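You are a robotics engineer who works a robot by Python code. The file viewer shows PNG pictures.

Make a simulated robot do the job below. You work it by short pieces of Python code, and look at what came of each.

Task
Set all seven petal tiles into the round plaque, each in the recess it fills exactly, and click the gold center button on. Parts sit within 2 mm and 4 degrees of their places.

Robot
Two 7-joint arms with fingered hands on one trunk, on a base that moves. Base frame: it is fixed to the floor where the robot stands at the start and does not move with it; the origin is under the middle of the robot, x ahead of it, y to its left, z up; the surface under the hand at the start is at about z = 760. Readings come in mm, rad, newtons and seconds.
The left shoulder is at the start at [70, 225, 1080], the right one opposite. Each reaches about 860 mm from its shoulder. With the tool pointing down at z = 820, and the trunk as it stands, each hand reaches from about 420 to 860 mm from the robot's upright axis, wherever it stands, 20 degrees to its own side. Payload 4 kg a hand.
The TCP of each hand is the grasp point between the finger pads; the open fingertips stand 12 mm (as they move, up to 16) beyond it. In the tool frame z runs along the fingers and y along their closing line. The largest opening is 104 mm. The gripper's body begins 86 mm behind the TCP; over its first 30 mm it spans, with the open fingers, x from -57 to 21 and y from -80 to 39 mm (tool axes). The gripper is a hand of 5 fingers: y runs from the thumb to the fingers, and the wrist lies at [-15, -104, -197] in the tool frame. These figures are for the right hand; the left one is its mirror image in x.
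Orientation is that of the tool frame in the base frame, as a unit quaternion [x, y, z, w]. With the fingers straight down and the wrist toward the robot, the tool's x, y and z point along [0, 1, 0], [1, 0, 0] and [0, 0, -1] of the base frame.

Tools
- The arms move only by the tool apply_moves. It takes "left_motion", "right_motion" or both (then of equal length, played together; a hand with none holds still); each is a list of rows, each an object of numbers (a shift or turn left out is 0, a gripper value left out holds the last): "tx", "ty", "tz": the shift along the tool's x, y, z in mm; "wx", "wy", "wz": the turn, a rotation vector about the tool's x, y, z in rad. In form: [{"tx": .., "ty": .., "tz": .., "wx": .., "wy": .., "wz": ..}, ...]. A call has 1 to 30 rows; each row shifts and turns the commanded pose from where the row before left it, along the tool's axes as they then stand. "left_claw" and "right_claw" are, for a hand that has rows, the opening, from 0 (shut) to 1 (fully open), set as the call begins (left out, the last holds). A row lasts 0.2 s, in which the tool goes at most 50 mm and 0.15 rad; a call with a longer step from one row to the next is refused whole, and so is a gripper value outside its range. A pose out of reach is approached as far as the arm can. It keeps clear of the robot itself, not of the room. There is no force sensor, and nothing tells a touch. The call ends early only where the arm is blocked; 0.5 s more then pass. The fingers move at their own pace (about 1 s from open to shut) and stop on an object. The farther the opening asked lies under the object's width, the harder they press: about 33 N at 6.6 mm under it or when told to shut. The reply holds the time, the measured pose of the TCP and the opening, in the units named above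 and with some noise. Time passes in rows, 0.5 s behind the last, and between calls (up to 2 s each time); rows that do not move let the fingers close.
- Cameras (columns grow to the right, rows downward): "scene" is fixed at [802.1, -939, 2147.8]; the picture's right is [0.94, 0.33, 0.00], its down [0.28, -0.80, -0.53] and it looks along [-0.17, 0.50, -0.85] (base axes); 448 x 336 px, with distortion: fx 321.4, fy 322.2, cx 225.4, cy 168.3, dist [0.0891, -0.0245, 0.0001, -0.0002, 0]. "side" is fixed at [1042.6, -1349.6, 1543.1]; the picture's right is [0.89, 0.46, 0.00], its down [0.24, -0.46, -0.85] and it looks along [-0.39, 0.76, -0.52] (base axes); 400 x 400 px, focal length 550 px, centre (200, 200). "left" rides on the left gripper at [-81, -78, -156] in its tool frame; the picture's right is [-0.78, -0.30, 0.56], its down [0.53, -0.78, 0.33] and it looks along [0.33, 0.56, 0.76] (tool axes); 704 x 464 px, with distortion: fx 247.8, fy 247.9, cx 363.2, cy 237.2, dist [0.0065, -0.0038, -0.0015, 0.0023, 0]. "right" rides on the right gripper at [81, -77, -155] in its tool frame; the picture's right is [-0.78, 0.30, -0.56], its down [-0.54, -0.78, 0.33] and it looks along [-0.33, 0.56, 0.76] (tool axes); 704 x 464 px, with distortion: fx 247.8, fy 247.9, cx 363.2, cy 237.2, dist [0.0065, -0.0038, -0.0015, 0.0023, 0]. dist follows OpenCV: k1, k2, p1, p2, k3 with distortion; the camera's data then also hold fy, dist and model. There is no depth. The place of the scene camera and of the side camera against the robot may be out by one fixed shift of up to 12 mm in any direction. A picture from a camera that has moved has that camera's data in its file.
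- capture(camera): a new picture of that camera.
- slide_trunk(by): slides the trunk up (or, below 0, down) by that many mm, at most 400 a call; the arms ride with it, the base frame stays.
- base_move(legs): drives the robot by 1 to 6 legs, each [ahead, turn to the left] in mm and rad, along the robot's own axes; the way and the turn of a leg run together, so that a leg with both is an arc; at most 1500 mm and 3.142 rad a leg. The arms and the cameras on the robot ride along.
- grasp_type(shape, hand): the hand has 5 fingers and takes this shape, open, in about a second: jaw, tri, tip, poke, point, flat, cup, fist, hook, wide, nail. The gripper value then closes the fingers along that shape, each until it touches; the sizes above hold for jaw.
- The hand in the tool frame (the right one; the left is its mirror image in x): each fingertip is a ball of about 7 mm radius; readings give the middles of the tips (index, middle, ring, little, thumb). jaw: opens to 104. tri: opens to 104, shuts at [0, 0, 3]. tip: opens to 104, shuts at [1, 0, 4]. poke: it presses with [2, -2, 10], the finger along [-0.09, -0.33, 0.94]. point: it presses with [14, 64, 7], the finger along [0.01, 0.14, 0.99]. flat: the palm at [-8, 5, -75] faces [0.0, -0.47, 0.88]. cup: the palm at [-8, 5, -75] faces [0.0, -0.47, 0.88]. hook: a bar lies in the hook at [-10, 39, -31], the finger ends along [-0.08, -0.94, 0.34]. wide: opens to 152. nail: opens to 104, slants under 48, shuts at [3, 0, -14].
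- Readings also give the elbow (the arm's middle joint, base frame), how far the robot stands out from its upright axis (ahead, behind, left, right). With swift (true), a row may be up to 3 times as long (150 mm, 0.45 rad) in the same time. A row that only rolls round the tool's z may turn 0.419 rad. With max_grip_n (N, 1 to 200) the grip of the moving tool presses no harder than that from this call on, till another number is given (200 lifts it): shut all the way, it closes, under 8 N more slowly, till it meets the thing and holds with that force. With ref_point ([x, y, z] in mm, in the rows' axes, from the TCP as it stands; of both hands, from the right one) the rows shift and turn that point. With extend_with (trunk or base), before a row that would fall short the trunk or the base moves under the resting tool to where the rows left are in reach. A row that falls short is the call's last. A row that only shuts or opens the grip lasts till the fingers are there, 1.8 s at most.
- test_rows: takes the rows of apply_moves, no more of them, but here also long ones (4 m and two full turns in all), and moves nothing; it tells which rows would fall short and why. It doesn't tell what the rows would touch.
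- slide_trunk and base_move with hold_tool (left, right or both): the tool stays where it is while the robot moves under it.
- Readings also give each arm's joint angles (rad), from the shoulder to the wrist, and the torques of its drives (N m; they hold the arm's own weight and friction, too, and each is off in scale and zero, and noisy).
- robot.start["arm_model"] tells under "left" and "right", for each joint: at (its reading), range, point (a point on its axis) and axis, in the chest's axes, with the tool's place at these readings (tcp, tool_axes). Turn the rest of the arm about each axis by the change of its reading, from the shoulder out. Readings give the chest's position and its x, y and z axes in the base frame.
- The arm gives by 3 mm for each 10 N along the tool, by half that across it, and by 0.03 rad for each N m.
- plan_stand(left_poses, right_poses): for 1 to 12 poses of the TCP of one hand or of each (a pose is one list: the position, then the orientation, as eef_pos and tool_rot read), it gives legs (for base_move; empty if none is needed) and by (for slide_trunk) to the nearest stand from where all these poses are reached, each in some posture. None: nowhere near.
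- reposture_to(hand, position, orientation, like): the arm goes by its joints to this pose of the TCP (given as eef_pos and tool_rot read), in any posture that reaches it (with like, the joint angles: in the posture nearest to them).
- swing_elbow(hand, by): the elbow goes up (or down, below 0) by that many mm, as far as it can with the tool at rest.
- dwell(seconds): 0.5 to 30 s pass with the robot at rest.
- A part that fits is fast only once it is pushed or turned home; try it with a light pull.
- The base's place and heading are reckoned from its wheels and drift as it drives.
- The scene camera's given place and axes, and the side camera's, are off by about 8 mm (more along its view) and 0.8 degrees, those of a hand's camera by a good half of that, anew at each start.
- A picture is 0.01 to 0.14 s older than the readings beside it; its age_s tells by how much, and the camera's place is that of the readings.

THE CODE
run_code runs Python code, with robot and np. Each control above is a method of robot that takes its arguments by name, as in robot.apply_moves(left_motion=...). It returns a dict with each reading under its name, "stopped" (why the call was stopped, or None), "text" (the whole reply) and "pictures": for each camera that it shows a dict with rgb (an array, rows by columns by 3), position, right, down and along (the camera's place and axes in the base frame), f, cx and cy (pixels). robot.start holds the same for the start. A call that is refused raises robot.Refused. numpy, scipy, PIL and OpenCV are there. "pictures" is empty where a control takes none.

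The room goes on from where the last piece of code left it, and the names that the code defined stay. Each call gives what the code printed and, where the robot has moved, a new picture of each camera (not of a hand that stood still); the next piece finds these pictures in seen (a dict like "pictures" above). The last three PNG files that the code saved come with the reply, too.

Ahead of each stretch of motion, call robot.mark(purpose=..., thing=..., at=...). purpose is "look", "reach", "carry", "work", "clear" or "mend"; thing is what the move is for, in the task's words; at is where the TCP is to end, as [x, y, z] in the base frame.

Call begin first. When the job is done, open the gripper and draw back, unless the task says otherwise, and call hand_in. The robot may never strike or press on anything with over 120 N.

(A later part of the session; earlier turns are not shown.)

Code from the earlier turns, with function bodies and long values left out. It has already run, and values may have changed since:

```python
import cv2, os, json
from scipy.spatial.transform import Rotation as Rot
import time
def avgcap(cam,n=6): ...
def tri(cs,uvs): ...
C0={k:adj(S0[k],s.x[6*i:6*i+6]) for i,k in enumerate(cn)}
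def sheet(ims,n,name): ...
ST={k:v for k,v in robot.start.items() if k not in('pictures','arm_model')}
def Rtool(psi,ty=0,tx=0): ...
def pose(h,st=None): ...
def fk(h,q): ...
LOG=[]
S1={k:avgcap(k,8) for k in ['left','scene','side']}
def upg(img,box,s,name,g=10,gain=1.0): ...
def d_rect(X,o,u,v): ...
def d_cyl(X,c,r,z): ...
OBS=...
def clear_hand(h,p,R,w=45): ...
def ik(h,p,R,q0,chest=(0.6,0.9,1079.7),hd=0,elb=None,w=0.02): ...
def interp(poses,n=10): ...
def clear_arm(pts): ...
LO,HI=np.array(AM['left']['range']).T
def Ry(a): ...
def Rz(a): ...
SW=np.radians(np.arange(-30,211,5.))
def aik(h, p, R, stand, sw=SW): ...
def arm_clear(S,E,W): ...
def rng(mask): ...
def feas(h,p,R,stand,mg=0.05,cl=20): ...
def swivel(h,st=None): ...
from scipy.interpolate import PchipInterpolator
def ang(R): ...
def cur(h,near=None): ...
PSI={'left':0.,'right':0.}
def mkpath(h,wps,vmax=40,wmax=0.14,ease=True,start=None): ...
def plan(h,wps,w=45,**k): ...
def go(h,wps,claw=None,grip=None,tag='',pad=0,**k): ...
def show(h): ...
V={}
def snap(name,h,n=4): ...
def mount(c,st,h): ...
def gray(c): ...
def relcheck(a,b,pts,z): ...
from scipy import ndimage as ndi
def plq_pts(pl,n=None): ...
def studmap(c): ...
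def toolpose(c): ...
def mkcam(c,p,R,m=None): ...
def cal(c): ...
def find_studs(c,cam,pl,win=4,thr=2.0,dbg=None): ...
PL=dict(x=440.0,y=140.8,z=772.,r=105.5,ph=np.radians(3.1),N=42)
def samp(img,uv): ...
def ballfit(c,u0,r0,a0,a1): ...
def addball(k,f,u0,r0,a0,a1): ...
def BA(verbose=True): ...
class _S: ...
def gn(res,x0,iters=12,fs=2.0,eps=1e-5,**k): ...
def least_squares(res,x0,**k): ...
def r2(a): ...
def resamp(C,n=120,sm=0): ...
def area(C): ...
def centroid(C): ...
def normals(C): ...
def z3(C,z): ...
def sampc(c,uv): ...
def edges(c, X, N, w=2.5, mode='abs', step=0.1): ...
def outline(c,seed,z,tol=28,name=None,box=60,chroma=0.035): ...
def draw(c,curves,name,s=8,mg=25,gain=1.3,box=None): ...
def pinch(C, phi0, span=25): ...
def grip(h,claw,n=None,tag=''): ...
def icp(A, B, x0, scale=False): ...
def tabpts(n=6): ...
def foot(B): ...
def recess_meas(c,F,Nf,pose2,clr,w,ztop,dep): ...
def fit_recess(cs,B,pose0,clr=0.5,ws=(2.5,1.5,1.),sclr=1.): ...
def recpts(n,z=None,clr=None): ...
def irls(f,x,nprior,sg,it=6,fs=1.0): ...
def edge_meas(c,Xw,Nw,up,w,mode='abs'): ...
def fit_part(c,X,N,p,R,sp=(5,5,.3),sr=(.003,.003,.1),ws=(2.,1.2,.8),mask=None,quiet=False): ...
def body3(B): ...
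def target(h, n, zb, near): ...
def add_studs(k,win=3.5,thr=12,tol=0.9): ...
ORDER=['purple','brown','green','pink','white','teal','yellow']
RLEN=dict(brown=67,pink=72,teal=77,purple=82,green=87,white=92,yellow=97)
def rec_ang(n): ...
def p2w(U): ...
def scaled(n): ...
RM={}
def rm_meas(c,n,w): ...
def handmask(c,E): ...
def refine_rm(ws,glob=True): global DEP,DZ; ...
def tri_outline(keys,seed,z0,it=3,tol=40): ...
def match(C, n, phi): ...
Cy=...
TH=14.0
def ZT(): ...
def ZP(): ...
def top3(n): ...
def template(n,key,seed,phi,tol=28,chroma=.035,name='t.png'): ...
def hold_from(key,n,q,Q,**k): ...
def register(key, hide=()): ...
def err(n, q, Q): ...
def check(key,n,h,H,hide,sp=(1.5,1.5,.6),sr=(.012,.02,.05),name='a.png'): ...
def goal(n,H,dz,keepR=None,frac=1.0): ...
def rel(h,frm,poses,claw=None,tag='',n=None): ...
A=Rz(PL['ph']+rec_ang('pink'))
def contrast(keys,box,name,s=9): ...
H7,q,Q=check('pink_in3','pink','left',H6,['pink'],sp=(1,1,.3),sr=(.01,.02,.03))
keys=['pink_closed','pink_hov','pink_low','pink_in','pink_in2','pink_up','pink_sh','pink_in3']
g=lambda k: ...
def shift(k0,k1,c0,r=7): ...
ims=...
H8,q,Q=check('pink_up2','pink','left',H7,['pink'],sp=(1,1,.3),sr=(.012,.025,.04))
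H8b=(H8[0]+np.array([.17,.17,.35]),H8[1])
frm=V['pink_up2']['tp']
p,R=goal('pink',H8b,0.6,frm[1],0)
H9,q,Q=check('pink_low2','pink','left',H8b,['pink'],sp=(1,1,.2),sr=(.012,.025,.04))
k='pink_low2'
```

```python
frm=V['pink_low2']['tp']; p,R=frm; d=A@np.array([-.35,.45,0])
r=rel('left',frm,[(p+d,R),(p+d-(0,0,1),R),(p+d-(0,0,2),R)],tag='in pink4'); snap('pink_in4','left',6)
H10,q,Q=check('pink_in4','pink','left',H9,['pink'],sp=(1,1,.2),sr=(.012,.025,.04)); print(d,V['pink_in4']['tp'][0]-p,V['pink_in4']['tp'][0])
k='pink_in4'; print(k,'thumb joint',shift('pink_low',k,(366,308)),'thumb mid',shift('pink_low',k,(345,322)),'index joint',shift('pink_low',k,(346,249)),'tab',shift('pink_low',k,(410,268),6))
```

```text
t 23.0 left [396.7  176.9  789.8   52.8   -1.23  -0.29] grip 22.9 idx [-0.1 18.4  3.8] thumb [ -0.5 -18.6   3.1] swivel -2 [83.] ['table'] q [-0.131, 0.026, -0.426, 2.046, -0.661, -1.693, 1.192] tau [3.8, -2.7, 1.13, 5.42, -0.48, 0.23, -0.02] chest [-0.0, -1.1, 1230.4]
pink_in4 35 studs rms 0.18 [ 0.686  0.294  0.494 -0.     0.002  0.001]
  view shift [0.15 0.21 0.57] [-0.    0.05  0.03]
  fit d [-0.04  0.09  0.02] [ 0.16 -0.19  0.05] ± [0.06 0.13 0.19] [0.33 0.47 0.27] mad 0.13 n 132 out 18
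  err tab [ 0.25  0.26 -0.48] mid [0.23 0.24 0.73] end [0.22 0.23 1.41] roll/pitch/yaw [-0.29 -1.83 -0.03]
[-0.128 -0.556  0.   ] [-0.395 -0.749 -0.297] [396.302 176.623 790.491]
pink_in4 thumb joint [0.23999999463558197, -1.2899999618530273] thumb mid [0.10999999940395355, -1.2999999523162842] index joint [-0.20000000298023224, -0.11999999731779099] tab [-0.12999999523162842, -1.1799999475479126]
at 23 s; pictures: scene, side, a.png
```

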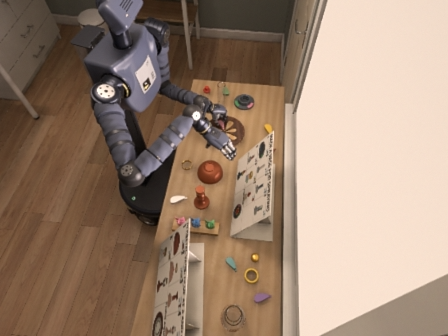

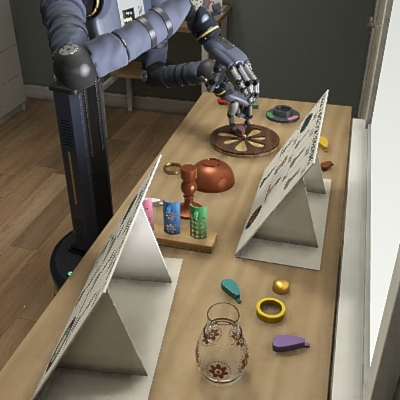

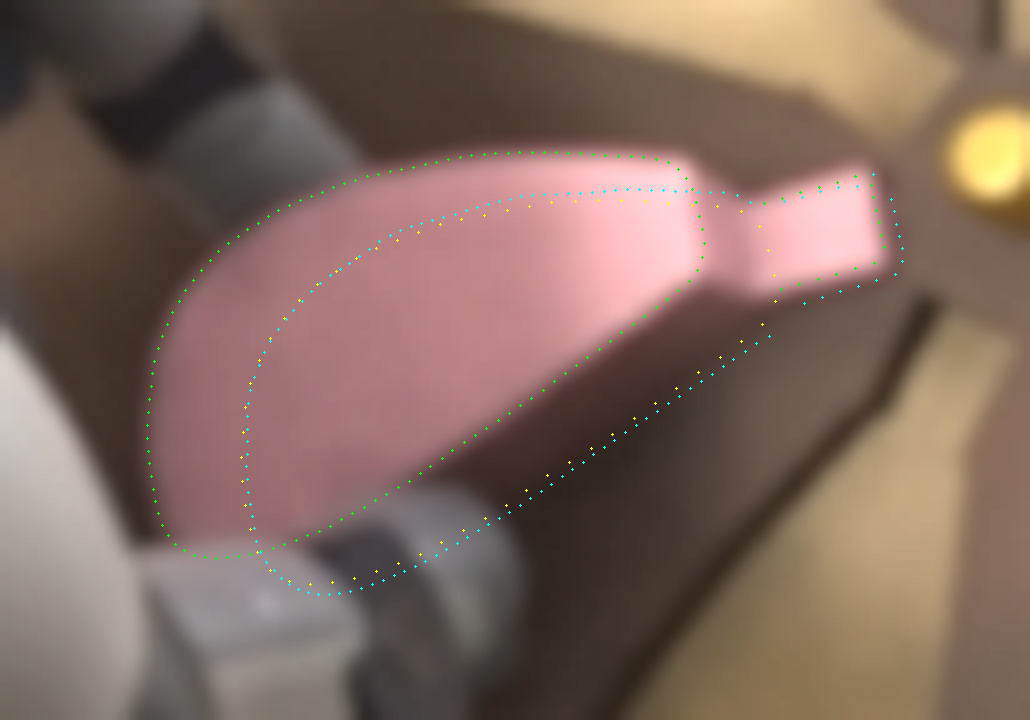

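```python
robot.mark(purpose='clear',thing='pink petal tile',at=[396.5,176.7,790.])
r=grip('left',0.33,None,'release pink'); snap('pink_rel','left',6)
def seated(key,n,hide,name='a.png'):
    register(key,hide); c=cal(V[key]); A=Rz(PL['ph']+rec_ang(n))
    q,Q=fit_part(c,*top3(n),np.array([PL['x'],PL['y'],ZP()-4]),A,sp=(.7,.7,3),sr=(.08,.05,.02),ws=(2.5,1.5,1,.8)); err(n,q,Q)
    if name: draw(c,[(np.array([PL['x'],PL['y'],ZP()-4])+top3(n)[0]@A.T,(0,255,0)),(z3(p2w(RM[n][0]),ZP()),(0,255,255))],name,s=10,mg=14)
seated('pink_rel','pink',['pink']); print(V['pink_rel']['tp'][0])
```

```text
t 24.3 left [396.8  177.2  789.8   52.8   -1.23  -0.29] grip 36.2 idx [-0.4 25.   3.8] thumb [  0.8 -24.2   3.6] swivel -2 [83.] ['table'] q [-0.131, 0.026, -0.424, 2.046, -0.66, -1.693, 1.192] tau [3.33, -2.21, 1.2, 5.42, -0.26, 0.01, -0.11] chest [0.1, -1.1, 1230.4]
pink_rel 35 studs rms 0.18 [ 0.711  0.29   0.463 -0.001  0.002  0.001]
  view shift [0.18 0.11 0.53] [-0.01  0.05  0.03]
  fit d [-0.17 -0.54  1.38] [ 0.75  0.02 -0.04] ± [0.06 0.33 0.54] [0.51 0.49 0.29] mad 0.11 n 138 out 7
  err tab [-0.18  0.4  -2.94] mid [-0.18  0.37 -2.56] end [-0.18  0.36 -2.36] roll/pitch/yaw [-0.46 -0.6  -0.04]
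[396.445 176.796 790.459]
at 24 s; pictures: scene, left, side, a.png
```

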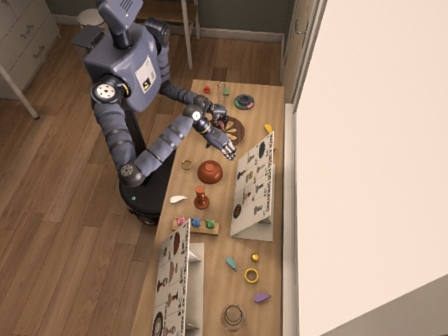

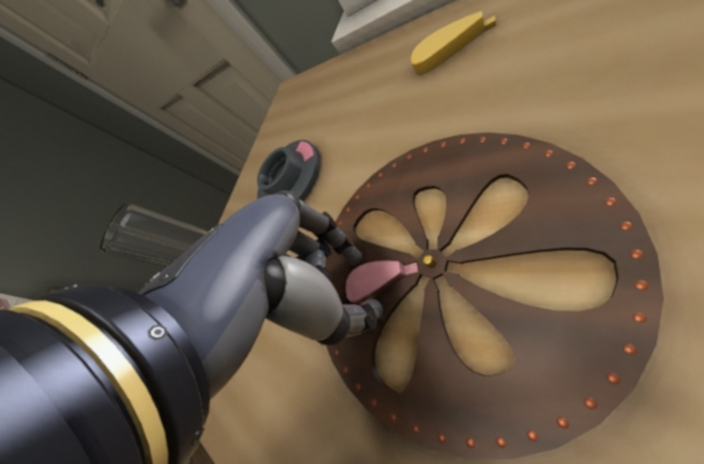

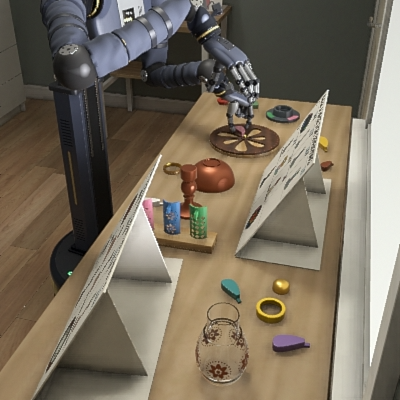

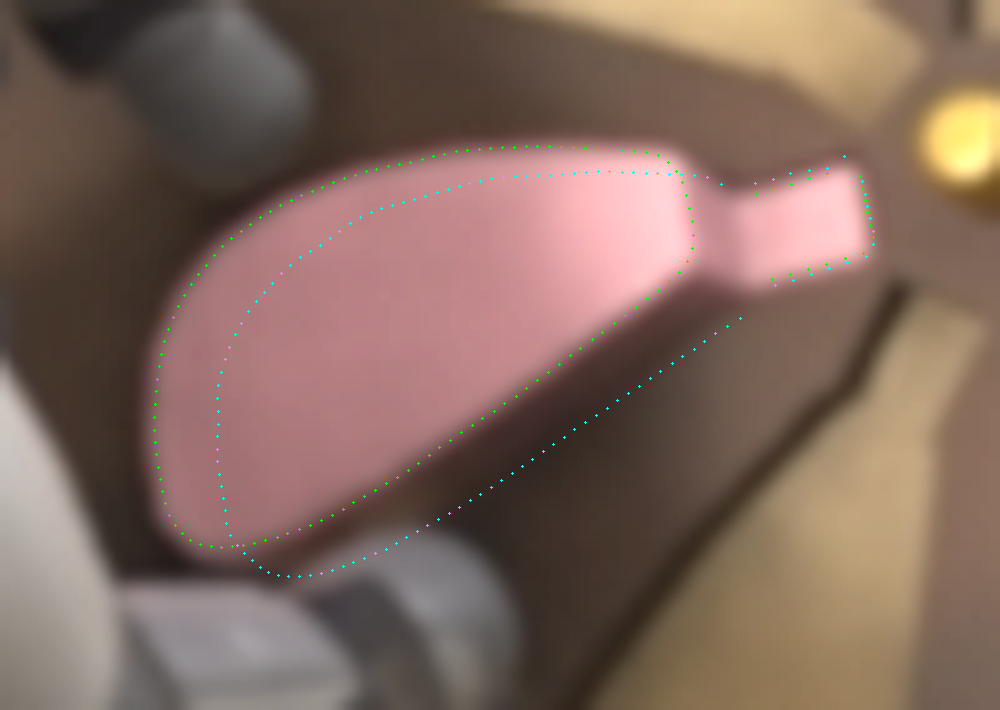

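```python
a,b=cal(V['pink_at2']),cal(V['pink_pre'])
for u,v in [((493,172),(588,165)),((540,205),(607,216)),((592,231),(648,265)),((474,141),(580,127))]: print(tri([a,b],[u,v]).round())
print('chest bottom',tri([C0['scene'],C0['side']],[(90+283/5,20+565/5),(430/3.5,372/3.5)]).round())
for zc in (760,):
    for n,cam,uv in [('white','side',None)]: pass
def petal_far(n,keys,seed,phi,tol=40,chroma=.05):
    out=[]
    for k in keys:
        c=dict(C0[k]); c['rgbf']=S1[k]['rgbf']; c['rgb']=S1[k]['rgb']; c.pop('coef',None)
        C=outline(c,seed,ZT()+TH,tol=tol,chroma=chroma); x,B=match(C,n,phi); out.append(x)
    return out
FAR={}
for n,keys,seed,phi in [('teal',['side','scene'],(695,-538),146),('purple',['side','scene'],(852,-632),-151),('white',['scene'],(355,-335),-149)]:
    FAR[n]=petal_far(n,keys,seed,phi)
def pinch_of(n):
    U=(RM[n][0][:-18]-.6*RM[n][1][:-18])@r2(rec_ang(n)); i=np.argsort(np.arctan2(*(U-centroid(scaled(n))).T[::-1])); ph,g,w,L=pinch(resamp(U[i],120),13); return ph,g,w
for n in ORDER: print(n,pinch_of(n),np.degrees(PL['ph']+rec_ang(n)).round(1))
```

```text
[-196. -365. -248.]
[-33. 110. 351.]
[-92. 190. 232.]
[ -92. -220.  229.]
chest bottom [ 129. -108.  911.]
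  teal pose [ 737.1 -569.1] 138.97 clr 1.07 rms 0.54 u range 21.64 75.66
  teal pose [ 736.4 -569.1] 138.44 clr 2.07 rms 0.39 u range 22.97 74.59
  purple pose [ 902.4 -601.8] -155.00 clr 0.88 rms 0.29 u range 21.04 80.66
  purple pose [ 902.2 -601.7] -154.78 clr 1.87 rms 0.66 u range 21.99 81.43
  white pose [ 407.6 -304.8] -151.20 clr 0.70 rms 0.36 u range 12.77 91.53
purple (np.float64(13.5), array([62.097,  1.987]), np.float64(29.337799979455223)) -25.1
brown (np.float64(14.5), array([51.447,  1.443]), np.float64(24.695719364814295)) 26.3
green (np.float64(12.0), array([66.886,  2.597]), np.float64(31.04763230290955)) 77.8
pink (np.float64(14.5), array([54.256,  1.279]), np.float64(25.96238918154209)) 129.2
white (np.float64(13.0), array([70.235,  2.122]), np.float64(32.424899758811804)) 180.6
teal (np.float64(14.0), array([58.661,  1.451]), np.float64(28.143374890759905)) 232.1
yellow (np.float64(12.0), array([73.391,  2.266]), np.float64(33.97758015997519)) 283.5
at 24 s; pictures: none, as the robot has not moved
```

```python
def stand_of(st):
    c=st['chest position']; ax=np.array(st['chest axes']); return (c[0],c[1],np.degrees(np.arctan2(ax[0,1],ax[0,0])),c[2])
def sim(h,q,poses,stand,W=np.ones(7),k0=0.,qn=None,kl=0.,sub=2):
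    Rc=Rz(np.radians(stand[2])); c=np.array([stand[0],stand[1],stand[3]]); q=np.array(q,float); out=[]
    t,Q,_,_=fk(h,q); path=interp([(Rc@t+c,Rc@Q)]+list(poses),sub); mid=(LO+HI)/2; hw=(HI-LO)/2
    for i,(p,R) in enumerate(path):
        pc=Rc.T@(p-c); Rr=Rc.T@R
        for it in range(4):
            t,Q,pts,axs=fk(h,q); e=np.r_[(pc-t)/300,Rot.from_matrix(Rr@Q.T).as_rotvec()]; J=np.r_[np.cross(axs,t-pts).T/300,axs.T]
            Jp=(J*W).T@np.linalg.inv((J*W)@J.T+1e-5*np.eye(6)); dq=Jp@e
            if it==0:
                z=np.zeros(7)
                if k0: z+=k0*((qn if qn is not None else mid)-q)
                if kl: z-=kl*((q-mid)/hw)**7
                dq+=z-Jp@(J@z)
            q=q+dq
        if i%sub==sub-1: out.append((q.copy(),fk(h,q)[2]@Rc.T+c))
    return out
L=dict((t,s) for t,s in LOG)
segs=[(L['trunk'],[(330,290,990,-45),(250,300,920,-68),(243,301,850,-70)],L['pre pink']),
      (L['pre pink'],[(237.5,304,810,-72),(236.5,304.4,774,-72)],L['at pink']),
      (L['at pink'],[(236,302,798,-74),(226,262,812,-88),(219,235.3,797,-96),(219,235.3,773.5,-96)],L['at pink2']),
      (L['close pink'],[(219.5,236.5,795,-96),(260,228,835,-70),(350,200,840,10),(398.6,174.9,812,54.4),(398.6,174.9,795.4,54.4)],L['hover pink'])]
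for a,w,b in segs:
    p,R=pose('left',a); ps,_=mkpath('left',w,start=np.r_[p,ang(R)])
    print('real',np.array(b['left_joint angles']),b['left_elbow'])
    for kw in [{},dict(k0=.02),dict(k0=.1),dict(kl=.05),dict(W=np.array([1,1,1,1,4,4,4.]))]:
        q,pts=sim('left',a['left_joint angles'],ps,stand_of(a),**kw)[-1]; print('    ',q,pts[3].round(),kw)
```

```text
real [-0.733  0.658  0.473  2.316  1.365 -1.368 -1.098] [-88.2, 432.8, 1024.1]
     [-0.724  0.65   0.481  2.31   1.367 -1.389 -1.102] [ -87.  432. 1023.] {}
     [-0.746  0.682  0.475  2.31   1.379 -1.351 -1.095] [ -87.  440. 1031.] {'k0': 0.02}
     [-0.775  0.726  0.469  2.31   1.396 -1.3   -1.085] [ -86.  451. 1043.] {'k0': 0.1}
     [-0.734  0.664  0.479  2.31   1.372 -1.372 -1.099] [ -87.  436. 1027.] {'kl': 0.05}
     [-0.719  0.642  0.483  2.31   1.363 -1.399 -1.104] [ -87.  430. 1021.] {'W': array([1., 1., 1., 1., 4., 4., 4.])}
real [-0.698  0.607  0.323  2.107  1.29  -1.283 -1.311] [-87.8, 416.8, 1015.9]
     [-0.707  0.608  0.325  2.12   1.292 -1.274 -1.303] [ -89.  419. 1012.] {}
     [-0.727  0.658  0.304  2.12   1.314 -1.22  -1.287] [ -87.  432. 1022.] {'k0': 0.02}
     [-0.783  0.804  0.245  2.12   1.378 -1.064 -1.248] [ -75.  466. 1054.] {'k0': 0.1}
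     [-0.705  0.602  0.327  2.12   1.289 -1.28  -1.305] [ -90.  417. 1011.] {'kl': 0.05}
     [-0.711  0.616  0.321  2.12   1.296 -1.265 -1.3  ] [ -89.  421. 1014.] {'W': array([1., 1., 1., 1., 4., 4., 4.])}
real [-0.56   0.691  0.019  2.182  1.215 -1.375 -1.396] [-47.1, 436.0, 1004.3]
     [-0.562  0.685  0.024  2.18   1.217 -1.38  -1.401] [ -49.  434. 1003.] {}
     [-0.561  0.796 -0.043  2.18   1.261 -1.269 -1.361] [ -36.  460. 1023.] {'k0': 0.02}
     [-0.479  1.088 -0.287  2.18   1.365 -0.966 -1.273] [  15.  515. 1081.] {'k0': 0.1}
     [-0.562  0.69   0.021  2.18   1.219 -1.374 -1.399] [ -48.  436. 1004.] {'kl': 0.05}
     [-0.558  0.613  0.064  2.18   1.186 -1.451 -1.429] [-55. 416. 991.] {'W': array([1., 1., 1., 1., 4., 4., 4.])}
real [-0.105 -0.009 -0.421  2.037 -0.686 -1.74   1.178] [54.9, 214.3, 899.6]
     [-0.249 -0.574 -0.05   2.034 -1.017 -1.262  0.773] [ 22.  45. 957.] {}
     [-0.201 -0.274 -0.239  2.034 -0.871 -1.522  0.963] [ 26. 131. 916.] {'k0': 0.02}
     [-0.144 -0.091 -0.36   2.034 -0.755 -1.67   1.102] [ 42. 188. 903.] {'k0': 0.1}
     [-0.221 -0.361 -0.185  2.034 -0.918 -1.449  0.904] [ 22. 105. 926.] {'kl': 0.05}
     [-0.136 -0.071 -0.374  2.034 -0.74  -1.685  1.119] [ 44. 194. 902.] {'W': array([1., 1., 1., 1., 4., 4., 4.])}
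at 24 s; pictures: none, as the robot has not moved
```

```python
OBS['card1']=lambda X:d_rect(X,(565,-17,760),(92,-407,0),(147,32,262))-2
OBS['card2']=lambda X:d_rect(X,(376,-545,760),(124,-432,0),(143,41,263))-2
OBS['yring']=lambda X:d_cyl(X,(797,-559),31,775)
def recpinch(n): 
    a=PL['ph']+rec_ang(n); return np.r_[np.array([PL['x'],PL['y']])+r2(a)@(RLEN[n]*.75,1.8),791.]
PK=dict(teal=((693,-533,777),152.5),purple=((849,-629,777),-141.5),white=((349,-339.5,777),-138),brown=((714,84,777),-100),yellow=((655,242.6,777),131),green=((348,425,777),-50))
def score(h,p,R,stand,lo=20,hi=150,hc=None):
    a=aik(h,p,R,stand)
    if a is None: return -100,None
    q,E,S,W=a; mg=np.minimum(q-LO,HI-q).min(1); c,k=arm_clear(S,E,W)
    sc=np.minimum(np.minimum(c,mg*200),60); sc=np.minimum(sc,(q[0,3]-.35)*200)
    s=np.degrees(SW); sc=np.where((s>=lo)&(s<=hi),sc,-100); sm=ndi.minimum_filter1d(sc,5,mode='nearest'); i=sm.argmax(); return sm[i],round(s[i])
def options(h,n):
    p,phi=PK[n]; d=np.degrees(PL['ph']+rec_ang(n))+13.3-phi; out=[]
    for s in (90,-90):
        for t in (-20,-10,0,10,20):
            psi=(phi+s+180)%360-180; hc=min(clear_hand(h,p,Rtool(psi,t))[0],clear_hand(h,recpinch(n),Rtool(psi+d,t))[0])
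            if hc>=18: out.append((psi,t,hc,(p,Rtool(psi,t)),(recpinch(n),Rtool(psi+d,t))))
    return out
OPT={(h,n):options(h,n) for h in('left','right') for n in PK}
for k,v in OPT.items(): print(k,[(round(o[0]),o[1],o[2]) for o in v])
def best(h,n,stand):
    b=(-200,)
    for psi,t,hc,a,c in OPT[h,n]:
        s1,w1=score(h,*a,stand)
        if s1<b[0]: continue
        s2,w2=score(h,*c,stand); s=min(s1,s2,hc+10)-abs(t)*.4
        if s>b[0]: b=(round(s),round(psi),t,w1,w2)
    return b
t0=time.time(); out=[]
for hd in (-45,-30,-15,0,15,30):
    for y in (-100,-200,-300,-400):
        for nn in (60,120,180):
            x=(220-nn-.222*y)/.975
            for z in (1230,1300,1370):
                st=(x,y,hd,z)
                for h in ('left','right'):
                    b=best(h,'purple',st)
                    if b[0]>5: 
                        b2=best(h,'teal',st); out.append((min(b[0],b2[0]),h,round(x),y,hd,z,b,b2))
print(time.time()-t0)
for o in sorted(out,key=lambda o:-o[0])[:25]: print(o)
```

```text
('left', 'teal') [(-118, -20, 33), (-118, -10, 18), (62, -10, 23), (62, 0, 42), (62, 10, 35)]
('left', 'purple') [(-52, -20, 19), (-52, -10, 19), (-52, 0, 20), (-52, 10, 20)]
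('left', 'white') [(-48, -20, 31), (-48, -10, 41), (-48, 0, 52), (-48, 10, 63), (-48, 20, 68), (132, -20, 43), (132, -10, 37), (132, 0, 35)]
('left', 'brown') [(-10, -20, 42), (-10, -10, 32)]
('left', 'yellow') [(41, -20, 46), (41, -10, 74), (41, 0, 73), (41, 10, 70), (41, 20, 63)]
('left', 'green') [(40, -20, 40), (40, -10, 27), (-140, 10, 19), (-140, 20, 27)]
('right', 'teal') [(-118, -20, 20), (-118, 10, 19), (-118, 20, 32), (62, -10, 20), (62, 0, 39), (62, 10, 37), (62, 20, 25)]
('right', 'purple') [(-52, -10, 19), (-52, 0, 20), (128, 0, 19)]
('right', 'white') [(-48, -20, 60), (-48, -10, 67), (-48, 0, 66), (-48, 10, 66), (-48, 20, 67), (132, -20, 37), (132, -10, 35), (132, 0, 35), (132, 10, 29)]
('right', 'brown') [(-10, -20, 44), (-10, -10, 46), (-10, 0, 36)]
('right', 'yellow') [(41, -20, 34), (41, -10, 51), (41, 0, 72), (41, 10, 66), (41, 20, 61)]
('right', 'green') [(40, -20, 35), (-140, 0, 33), (-140, 10, 41), (-140, 20, 44)]
10.697419881820679
(30, 'left', 194, -400, -45, 1370, (30, -52, 0, 125, 75), (41, 62, 10, 90, 30))
(30, 'left', 132, -400, -45, 1300, (30, -52, 0, 125, 55), (35, 62, 0, 90, 70))
(30, 'left', 255, -400, -30, 1370, (30, -52, 0, 115, 75), (41, 62, 10, 85, 30))
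(30, 'left', 194, -400, -30, 1300, (30, -52, 0, 120, 60), (31, 62, 0, 80, 75))
(30, 'left', 255, -400, -15, 1300, (30, -52, 0, 115, 55), (30, 62, 0, 80, 80))
(28, 'left', 255, -400, -45, 1370, (28, -52, 0, 125, 85), (34, 62, 10, 75, 30))
(25, 'left', 194, -400, -45, 1300, (30, -52, 0, 125, 70), (25, 62, 10, 95, 70))
(24, 'left', 171, -300, -45, 1300, (26, -52, 10, 30, 65), (24, 62, 0, 85, 75))
(22, 'left', 255, -400, -30, 1300, (26, -52, 10, 115, 65), (22, 62, 10, 90, 75))
(19, 'right', 148, -200, 30, 1370, (24, -52, 0, 30, 30), (19, -118, 20, 140, 30))
(15, 'left', 232, -300, -45, 1370, (15, -52, 10, 30, 90), (31, 62, 0, 80, 85))
(14, 'left', 255, -400, -45, 1300, (19, -52, 10, 120, 75), (14, 62, -10, 115, 80))
(14, 'right', 210, -200, 30, 1300, (30, -52, 0, 125, 45), (14, -118, 20, 130, 30))
(13, 'right', 187, -100, 15, 1300, (30, -52, 0, 130, 50), (13, -118, 20, 30, 30))
(12, 'right', 148, -200, 30, 1300, (30, -52, 0, 130, 40), (12, -118, 20, 130, 30))
(8, 'left', 255, -400, -45, 1230, (8, -52, 10, 120, 30), (9, 62, -10, 110, 30))
(8, 'right', 125, -100, 30, 1230, (30, -52, 0, 140, 70), (8, -118, -20, 110, 100))
(7, 'left', 132, -400, -45, 1230, (30, -52, 0, 125, 30), (7, 62, -10, 80, 70))
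(5, 'left', 255, -400, -30, 1230, (17, -52, 10, 120, 55), (5, 62, -10, 125, 60))
(4, 'right', 125, -100, 15, 1230, (10, -52, 0, 110, 70), (4, -118, 10, 125, 80))
(3, 'left', 232, -300, -30, 1230, (26, -52, 10, 120, 60), (3, 62, -10, 75, 55))
(3, 'left', 255, -400, -15, 1230, (26, -52, 10, 115, 40), (3, 62, -10, 75, 30))
(2, 'left', 194, -400, -45, 1230, (26, -52, 10, 120, 55), (2, 62, -10, 125, 30))
(2, 'right', 210, -200, 30, 1370, (30, -52, 0, 110, 30), (2, -118, 20, 130, 30))
(1, 'left', 171, -300, -45, 1230, (26, -52, 10, 120, 60), (1, 62, -10, 75, 70))
at 24 s; pictures: none, as the robot has not moved
```

```python
def sw_of(h,p,R,E0,stand):
    sw=np.radians(np.arange(-90,271,2.)); a=aik(h,p,R,stand,sw)
    if a is None: return None
    return round(np.degrees(sw[np.linalg.norm(a[1]-E0,axis=1).argmin()]))
def report(h,q,ps,stand,every=6,**k):
    o=sim(h,q,ps,stand,**k); worst=(999,); mg=(9,)
    for i,((qq,pts),(p,R)) in enumerate(zip(o,ps)):
        c,kk=arm_clear(pts[1],pts[3][None],pts[5]); worst=min(worst,(round(c[0]),str(kk[0]),i)); m=np.minimum(qq-LO,HI-qq); mg=min(mg,(round(m.min(),2),'J%d'%(m.argmin()+1),i))
    print('   arm clearance',worst,'limit margin',mg,'swivel',[sw_of(h,*ps[i],o[i][1][3],stand) for i in list(range(0,len(ps),every))+[-1]],'q',o[-1][0].round(2)); return o[-1][0]
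stA=stand_of(ST); rp=recpinch('brown'); print(rp)
for t in (-10,-20):
  for s in (40,70,100,130):
    q=aik('left',PK['brown'][0],Rtool(-10,t),stA,np.radians([s]))[0][0]
    for end in (129.6,-230.4):
        ps,_=mkpath('left',[(700,95,810,-10,t),(600,135,830,(end-10)/2,t),(rp[0],rp[1],815,end,t),(*rp,end,t)],start=[714,84,777,-10,t,0])
        print(t,s,end,end=''); report('left',q,ps,stA)
```

```text
[477.405 158.848 791.   ]
-10 40 129.6   arm clearance (40, 'glass', 4) limit margin (np.float64(-0.27), 'J6', 18) swivel [40, 34, 20, 2, 0] q [ 0.42 -0.17 -0.34  1.31 -0.55 -2.22  2.47]
-10 40 -230.4   arm clearance (29, 'glass', 17) limit margin (np.float64(-476.66), 'J1', 19) swivel [40, 46, None, None, 94, 98, 98] q [478.78 -68.85 -20.75 359.45  17.09 196.55 182.54]
-10 70 129.6   arm clearance (53, 'glass', 15) limit margin (np.float64(-0.34), 'J6', 18) swivel [70, 64, 52, 32, 30] q [ 0.59  0.1  -0.78  1.31  0.15 -2.29  2.9 ]
-10 70 -230.4   arm clearance (60, 'card1', 22) limit margin (np.float64(-17.06), 'J7', 15) swivel [70, 70, None, None, 214, 218, 218] q [ 4.77 -2.39 -0.53 -4.97 19.14 -5.33 18.33]
-10 100 129.6   arm clearance (85, 'glass', 20) limit margin (np.float64(-0.34), 'J7', 19) swivel [102, 96, 84, 70, 68] q [ 0.94  0.28 -1.39  1.31  0.93 -2.07  3.33]
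-10 100 -230.4   arm clearance (32, 'table', 19) limit margin (np.float64(-45.81), 'J1', 20) swivel [102, 90, None, None, 16, 30, 30] q [-46.45  -9.43 -32.18 -32.48  12.68  21.01  24.85]
-10 130 129.6   arm clearance (115, 'card1', 0) limit margin (np.float64(-1.31), 'J3', 20) swivel [136, 214, 228, 230, 228] q [ 1.54 -0.83 -3.88  1.31  3.63 -1.    2.5 ]
-10 130 -230.4   arm clearance (32, 'table', 18) limit margin (np.float64(-83.03), 'J1', 19) swivel [136, 98, None, None, 230, 232, 232] q [-80.19  49.4  -73.09 -30.11 -62.25  32.44 -32.11]
-20 40 129.6   arm clearance (34, 'glass', 4) limit margin (np.float64(-0.2), 'J6', 18) swivel [42, 34, 18, 0, -2] q [ 0.36 -0.19 -0.39  1.35 -0.69 -2.15  2.55]
-20 40 -230.4   arm clearance (-13, 'table', 15) limit margin (np.float64(-145.68), 'J4', 29) swivel [42, 44, None, None, 178, 184, 184] q [  -7.84 -128.33 -128.85 -145.61   24.6   -70.19 -147.55]
-20 70 129.6   arm clearance (45, 'glass', 14) limit margin (np.float64(-0.32), 'J6', 18) swivel [72, 68, 52, 34, 30] q [ 0.56  0.09 -0.84  1.35  0.02 -2.27  2.98]
-20 70 -230.4   arm clearance (34, 'table', 22) limit margin (np.float64(-97.34), 'J7', 19) swivel [72, 68, None, None, 92, 98, 98] q [ 32.65 -56.32  -8.21  51.62 -55.27  73.58  66.46]
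-20 100 129.6   arm clearance (90, 'glass', 20) limit margin (np.float64(-0.5), 'J7', 19) swivel [104, 102, 90, 74, 74] q [ 0.97  0.26 -1.51  1.35  0.89 -2.06  3.49]
-20 100 -230.4   arm clearance (31, 'holder', 12) limit margin (np.float64(-532.92), 'J4', 16) swivel [106, 86, None, None, -16, -4, -4] q [-307.41  -31.67  222.72  514.12    5.6    58.59 -138.75]
-20 130 129.6   arm clearance (125, 'wall', 0) limit margin (np.float64(-2.74), 'J5', 19) swivel [134, 184, 194, 178, 178] q [ 1.72 -0.42 -3.04  1.35  5.59  1.    0.25]
-20 130 -230.4   arm clearance (39, 'card1', 23) limit margin (np.float64(-118.84), 'J4', 22) swivel [134, 110, None, None, 60, 70, 70] q [ -99.6     0.26  -20.3  -118.03    7.11   23.04  -21.67]
at 24 s; pictures: none, as the robot has not moved
```

```python
def pin_local(n):
    ph,g,w=pinch_of(n); d=np.array([np.cos(np.radians(ph)),np.sin(np.radians(ph))]); return ph,g-1.5*d,w,np.array([-d[1],d[0]])
for i,n in enumerate(ORDER):
    ph,g,w,v=pin_local(n); o=[]
    for sgn,m in ((1,ORDER[(i+1)%7]),(-1,ORDER[i-1])):
        U=(RM[m][0]-.65*RM[m][1])[:-18]@r2(rec_ang(n)); rr=[]
        for off in (5.5,8,10.5): rr.append(round(np.linalg.norm(U-(g+sgn*v*(w/2+off)),axis=1).min(),1))
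        o.append((m,rr))
    print(n,o)
q=np.array(ST['left_joint angles']); s0=cur('left',PSI['left']); rp=recpinch('yellow'); rg=recpinch('green'); print(rp,rg)
legs=[[(s0[0],s0[1],815,s0[3]),(520,205,850,47),(645,238,835,41),(655,242.6,777,41)],
      [(652,240,810,41),(600,190,835,-30),(500,100,835,-120),(rp[0],rp[1],815,-153),(*rp,-153)],
      [(rp[0],rp[1],820,-153),(470,200,900,-150,8),(440,400,900,-143,15),(360,440,850,-140,15),(348,425,777,-140,15)],
      [(350,432,810,-140,15),(420,450,900,-125,15),(470,330,930,-60,15),(rg[0],rg[1],830,1,15),(*rg,1,15)]]
for w in legs:
    ps,out=mkpath('left',w,start=s0); s0=out[-1]; print(len(ps),min(clear_hand('left',p,R) for p,R in ps),end=''); q=report('left',q,ps,stA,W=np.array([1,1,1,1,2,2,2.]))
```

```text
purple [('brown', [np.float64(19.4), np.float64(17.5), np.float64(15.7)]), ('yellow', [np.float64(24.1), np.float64(22.4), np.float64(20.8)])]
brown [('green', [np.float64(12.4), np.float64(10.1), np.float64(7.8)]), ('purple', [np.float64(18.9), np.float64(17.2), np.float64(15.6)])]
green [('pink', [np.float64(21.5), np.float64(19.8), np.float64(18.1)]), ('brown', [np.float64(27.9), np.float64(26.9), np.float64(25.9)])]
pink [('white', [np.float64(13.1), np.float64(10.9), np.float64(8.6)]), ('green', [np.float64(19.8), np.float64(18.1), np.float64(16.5)])]
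white [('teal', [np.float64(22.9), np.float64(21.0), np.float64(19.1)]), ('pink', [np.float64(29.7), np.float64(28.6), np.float64(27.6)])]
teal [('yellow', [np.float64(14.7), np.float64(12.5), np.float64(10.4)]), ('white', [np.float64(22.4), np.float64(20.7), np.float64(19.1)])]
yellow [('purple', [np.float64(24.6), np.float64(22.7), np.float64(20.9)]), ('teal', [np.float64(30.8), np.float64(29.6), np.float64(28.4)])]
[451.888  64.612 791.   ] [445.233 199.087 791.   ]
11 (73, 'wall')   arm clearance (56, 'glass', 10) limit margin (np.float64(0.19), 'J6', 1) swivel [-2, 8, 10] q [ 0.55  0.04 -0.21  1.14 -0.36 -1.27  0.93]
28 (75, 'wall')   arm clearance (27, 'glass', 10) limit margin (np.float64(0.01), 'J6', 25) swivel [10, 18, 24, 28, 30, 32] q [ 0.66  0.13 -0.68  1.18  1.08 -1.96 -1.97]
17 (23, 'glass')   arm clearance (46, 'glass', 2) limit margin (np.float64(-0.15), 'J6', 4) swivel [30, 38, 56, 64] q [ 0.05  0.88 -0.08  1.39  1.46 -1.86 -2.57]
23 (27, 'glass')   arm clearance (96, 'table', 20) limit margin (np.float64(0.01), 'J6', 3) swivel [64, 52, 48, 30, 22] q [-0.02  0.31 -0.45  2.03 -0.25 -1.42  0.45]
at 24 s; pictures: none, as the robot has not moved
```

```python
S3={k:avgcap(k,8) for k in ('side','scene')}
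c=dict(C0['side']); c['rgb']=S3['side']['rgb']; tp,tR=V['pink_rel']['tp']; tips=tp+np.array(ST['left_fingertips'])[[0,4]]@tR.T; print(tips,ZP())
def sphere(c,X,r,n=24):
    d=X-c['position']; d/=np.linalg.norm(d); a=np.cross(d,[0,0,1]); a/=np.linalg.norm(a); b=np.cross(d,a); t=np.linspace(0,2*np.pi,n,endpoint=False)[:,None]; return X+r*(np.cos(t)*a+np.sin(t)*b)
cur_=[(sphere(c,x,7),(0,255,0)) for x in tips]+[(z3(p2w(RM[n][0]),ZP())[::3],(0,255,255)) for n in ('white','yellow','purple')]
draw(c,cur_,'a.png',s=18,box=(212,105,275,155),gain=1.2)
c=cal(V['pink_rel']); draw(c,[(sphere(c,x,7,40),(0,255,0)) for x in tips]+[(np.array([[*x[:2],ZP()]]),(255,0,0)) for x in tips],'b.png',s=12,box=(315,230,405,345),gain=1.8)
c=V['R0']; upg(c['rgb'],(310,190,420,390),6,'c.png',g=0,gain=1.5)
```

```text
[[411.928 196.445 786.744]
 [381.256 157.957 786.77 ]] 776.927406814595
at 24 s; pictures: a.png, b.png, c.png
```

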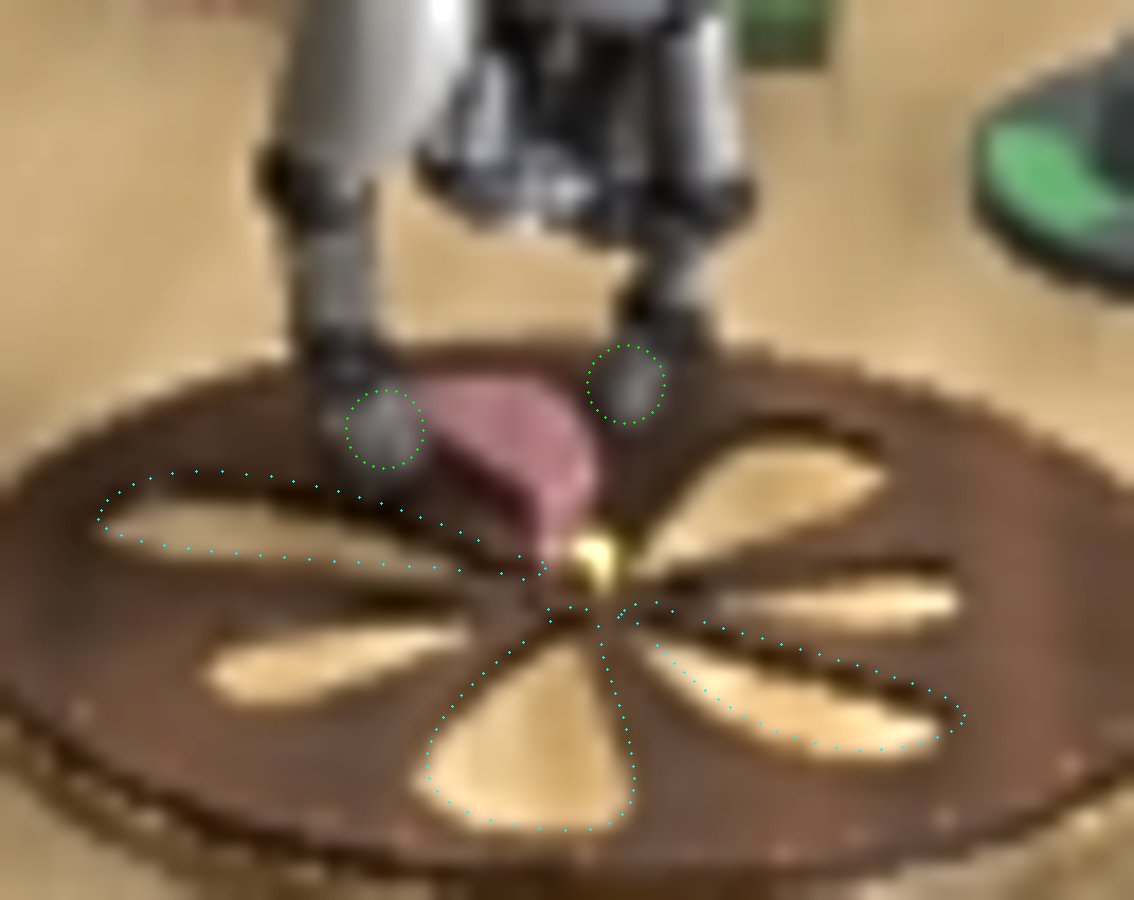

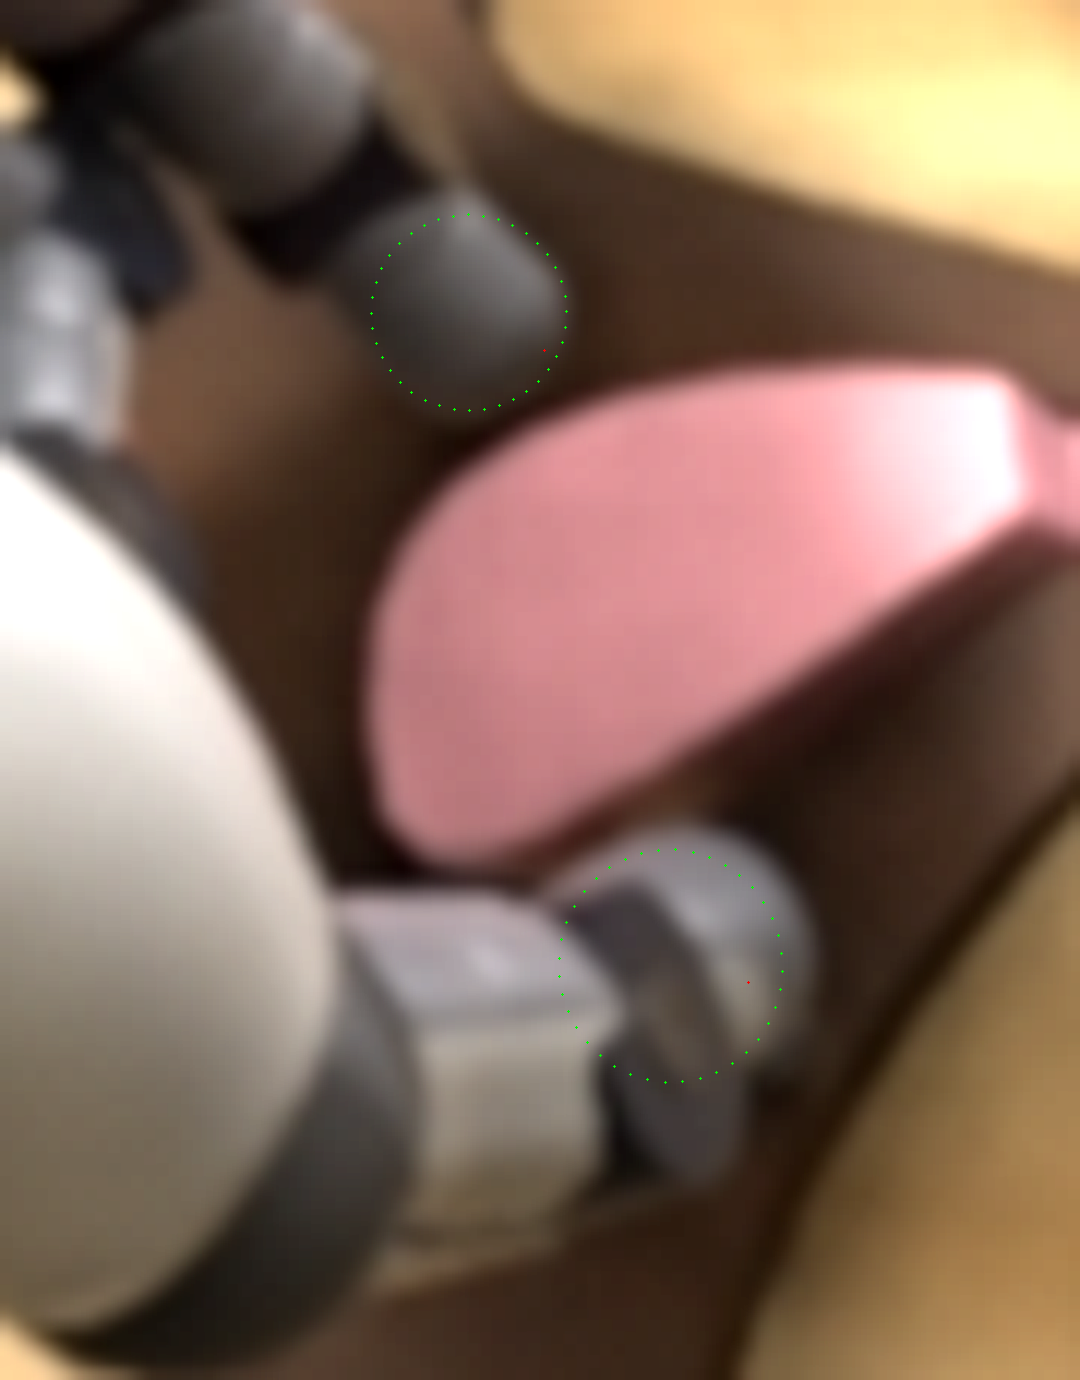

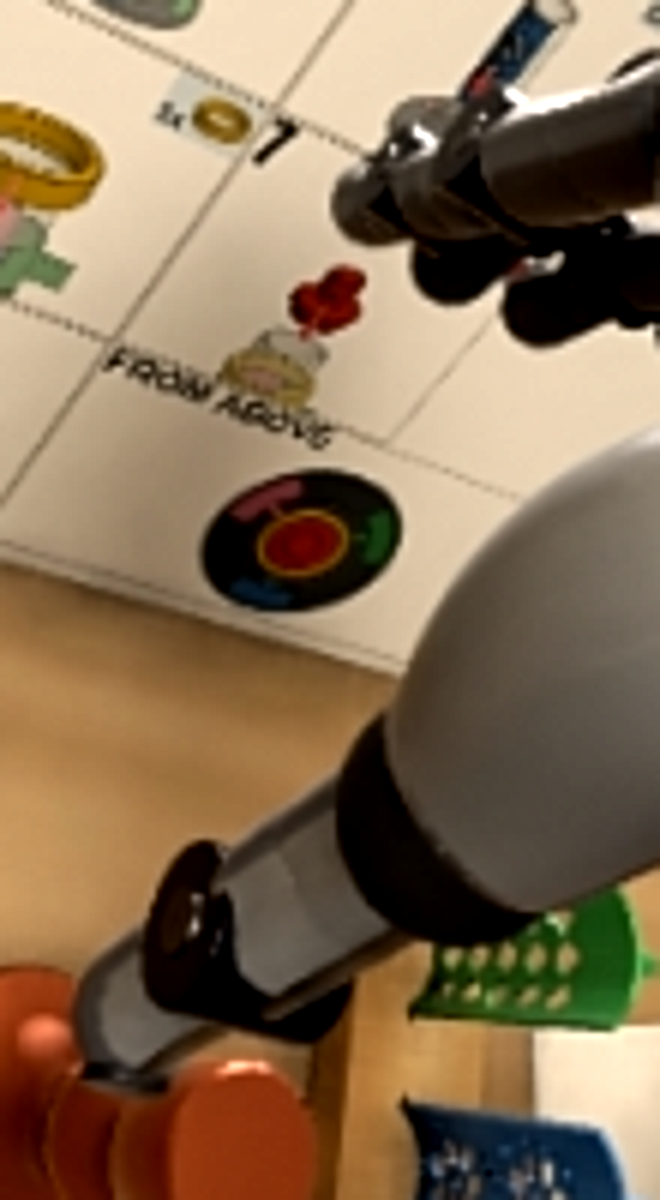

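```python
def mkpath(h,wps,vmax=42,wmax=0.14,start=None,v0=9,v1=5,k0=.9,k1=.55):
    s0=cur(h,PSI[h]) if start is None else np.array(start,float)
    Wp=np.array([s0]+[list(w)+[0]*(6-len(w)) for w in wps],float); sc=vmax/wmax
    dist=lambda D:np.maximum(np.linalg.norm(np.diff(D[:,:3],axis=0),axis=1),np.radians(np.linalg.norm(np.diff(D[:,3:],axis=0),axis=1))*sc)+1e-6
    u=np.r_[0,np.cumsum(dist(Wp))]; f=PchipInterpolator(u,Wp); uu=np.linspace(0,u[-1],1500); ds=dist(f(uu)); s=np.r_[0,np.cumsum(ds)]; m=(s[1:]+s[:-1])/2
    v=np.minimum(vmax,np.minimum(v0+k0*m,v1+k1*(s[-1]-m))); t=np.r_[0,np.cumsum(ds/v)]; n=max(1,int(np.ceil(t[-1])))
    out=f(np.interp(np.arange(1,n+1)/n*t[-1],t,uu)); return [(o[:3],Rtool(*o[3:])) for o in out],out
def full(h,wps,w=45,**k):
    ps,out=plan(h,wps,w,**k); report(h,ST[h+'_joint angles'],ps,stand_of(ST),W=np.array([1,1,1,1,2,2,2.])); return ps,out
def grasp_of(n,x,back=1.5):
    ph,g,w=pinch_of(n); g=g-back*np.array([np.cos(np.radians(ph)),np.sin(np.radians(ph))]); return x[:2]+r2(x[2])@g,np.degrees(x[2])+ph,w
xy_,B_=match(Cy,'yellow',122); gp,phi,w=grasp_of('yellow',xy_,3); print(gp,phi,w); POSE0={'yellow':xy_}
s0=cur('left',PSI['left']); psi=phi-90
wps=[(s0[0],s0[1],812,s0[3]),(520,210,845,47),(gp[0]-12,gp[1]-4,828,psi),(gp[0],gp[1],800,psi),(gp[0],gp[1],776.5,psi)]
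ps,out=full('left',wps); print(out.round())
robot.mark(purpose='reach',thing='yellow petal tile',at=[float(gp[0]),float(gp[1]),776.])
r=go('left',wps,claw=.5,tag='at yellow'); c=snap('yel_at','left',6); print(toolpose(c)[0])
q,Q,ph,g,w=template('yellow','yel_at',gp,phi,tol=60,chroma=.05,name='a.png')
```

```text
yellow pose [690.2 180.6] 118.04 clr 0.71 rms 0.14 u range 14.24 95.94
[655.594 242.02 ] 130.04098361054074 33.97758015997519
12 rows; min clearance (72, 'wall') at row 9 | every row is in reach
   arm clearance (54, 'glass', 11) limit margin (np.float64(0.21), 'J6', 1) swivel [-2, 8, 10] q [ 0.55  0.05 -0.21  1.14 -0.35 -1.27  0.92]
[[397. 177. 803.  53.  -0.  -0.]
 [411. 181. 826.  52.   0.   0.]
 [447. 191. 837.  50.   0.   0.]
 [485. 201. 843.  49.   0.   0.]
 [523. 211. 845.  47.   0.   0.]
 [561. 219. 843.  45.   0.   0.]
 [600. 228. 839.  42.   0.   0.]
 [637. 236. 831.  40.   0.   0.]
 [654. 241. 810.  40.   0.   0.]
 [656. 242. 793.  40.   0.   0.]
 [656. 242. 783.  40.   0.   0.]
 [656. 242. 776.  40.   0.   0.]]
t 27.2 left [654.7  242.2  777.7   40.2   -0.31  -0.14] grip 52.4 idx [ 0.5 32.6  4.3] thumb [  0.  -34.6   2.7] swivel 29 [34.] ['glass'] q [0.611, 0.215, -0.504, 1.154, -0.127, -1.314, 1.117] tau [15.46, 0.46, 3.34, 5.96, -0.79, 0.45, 0.05] chest [0.0, 0.3, 1231.3]
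[654.486 242.31  777.606]
  yellow pose [688.1 180.4] 117.10 clr 1.21 rms 3.39 u range 16.48 95.64
  tip clipped
  tab [-0.632 -1.451] pinch 118.10338257411303 [655.298 237.828] w 37.0 L 73.9 centroid [655.588 235.292]
at 27 s; pictures: scene, left, side, a.png
```

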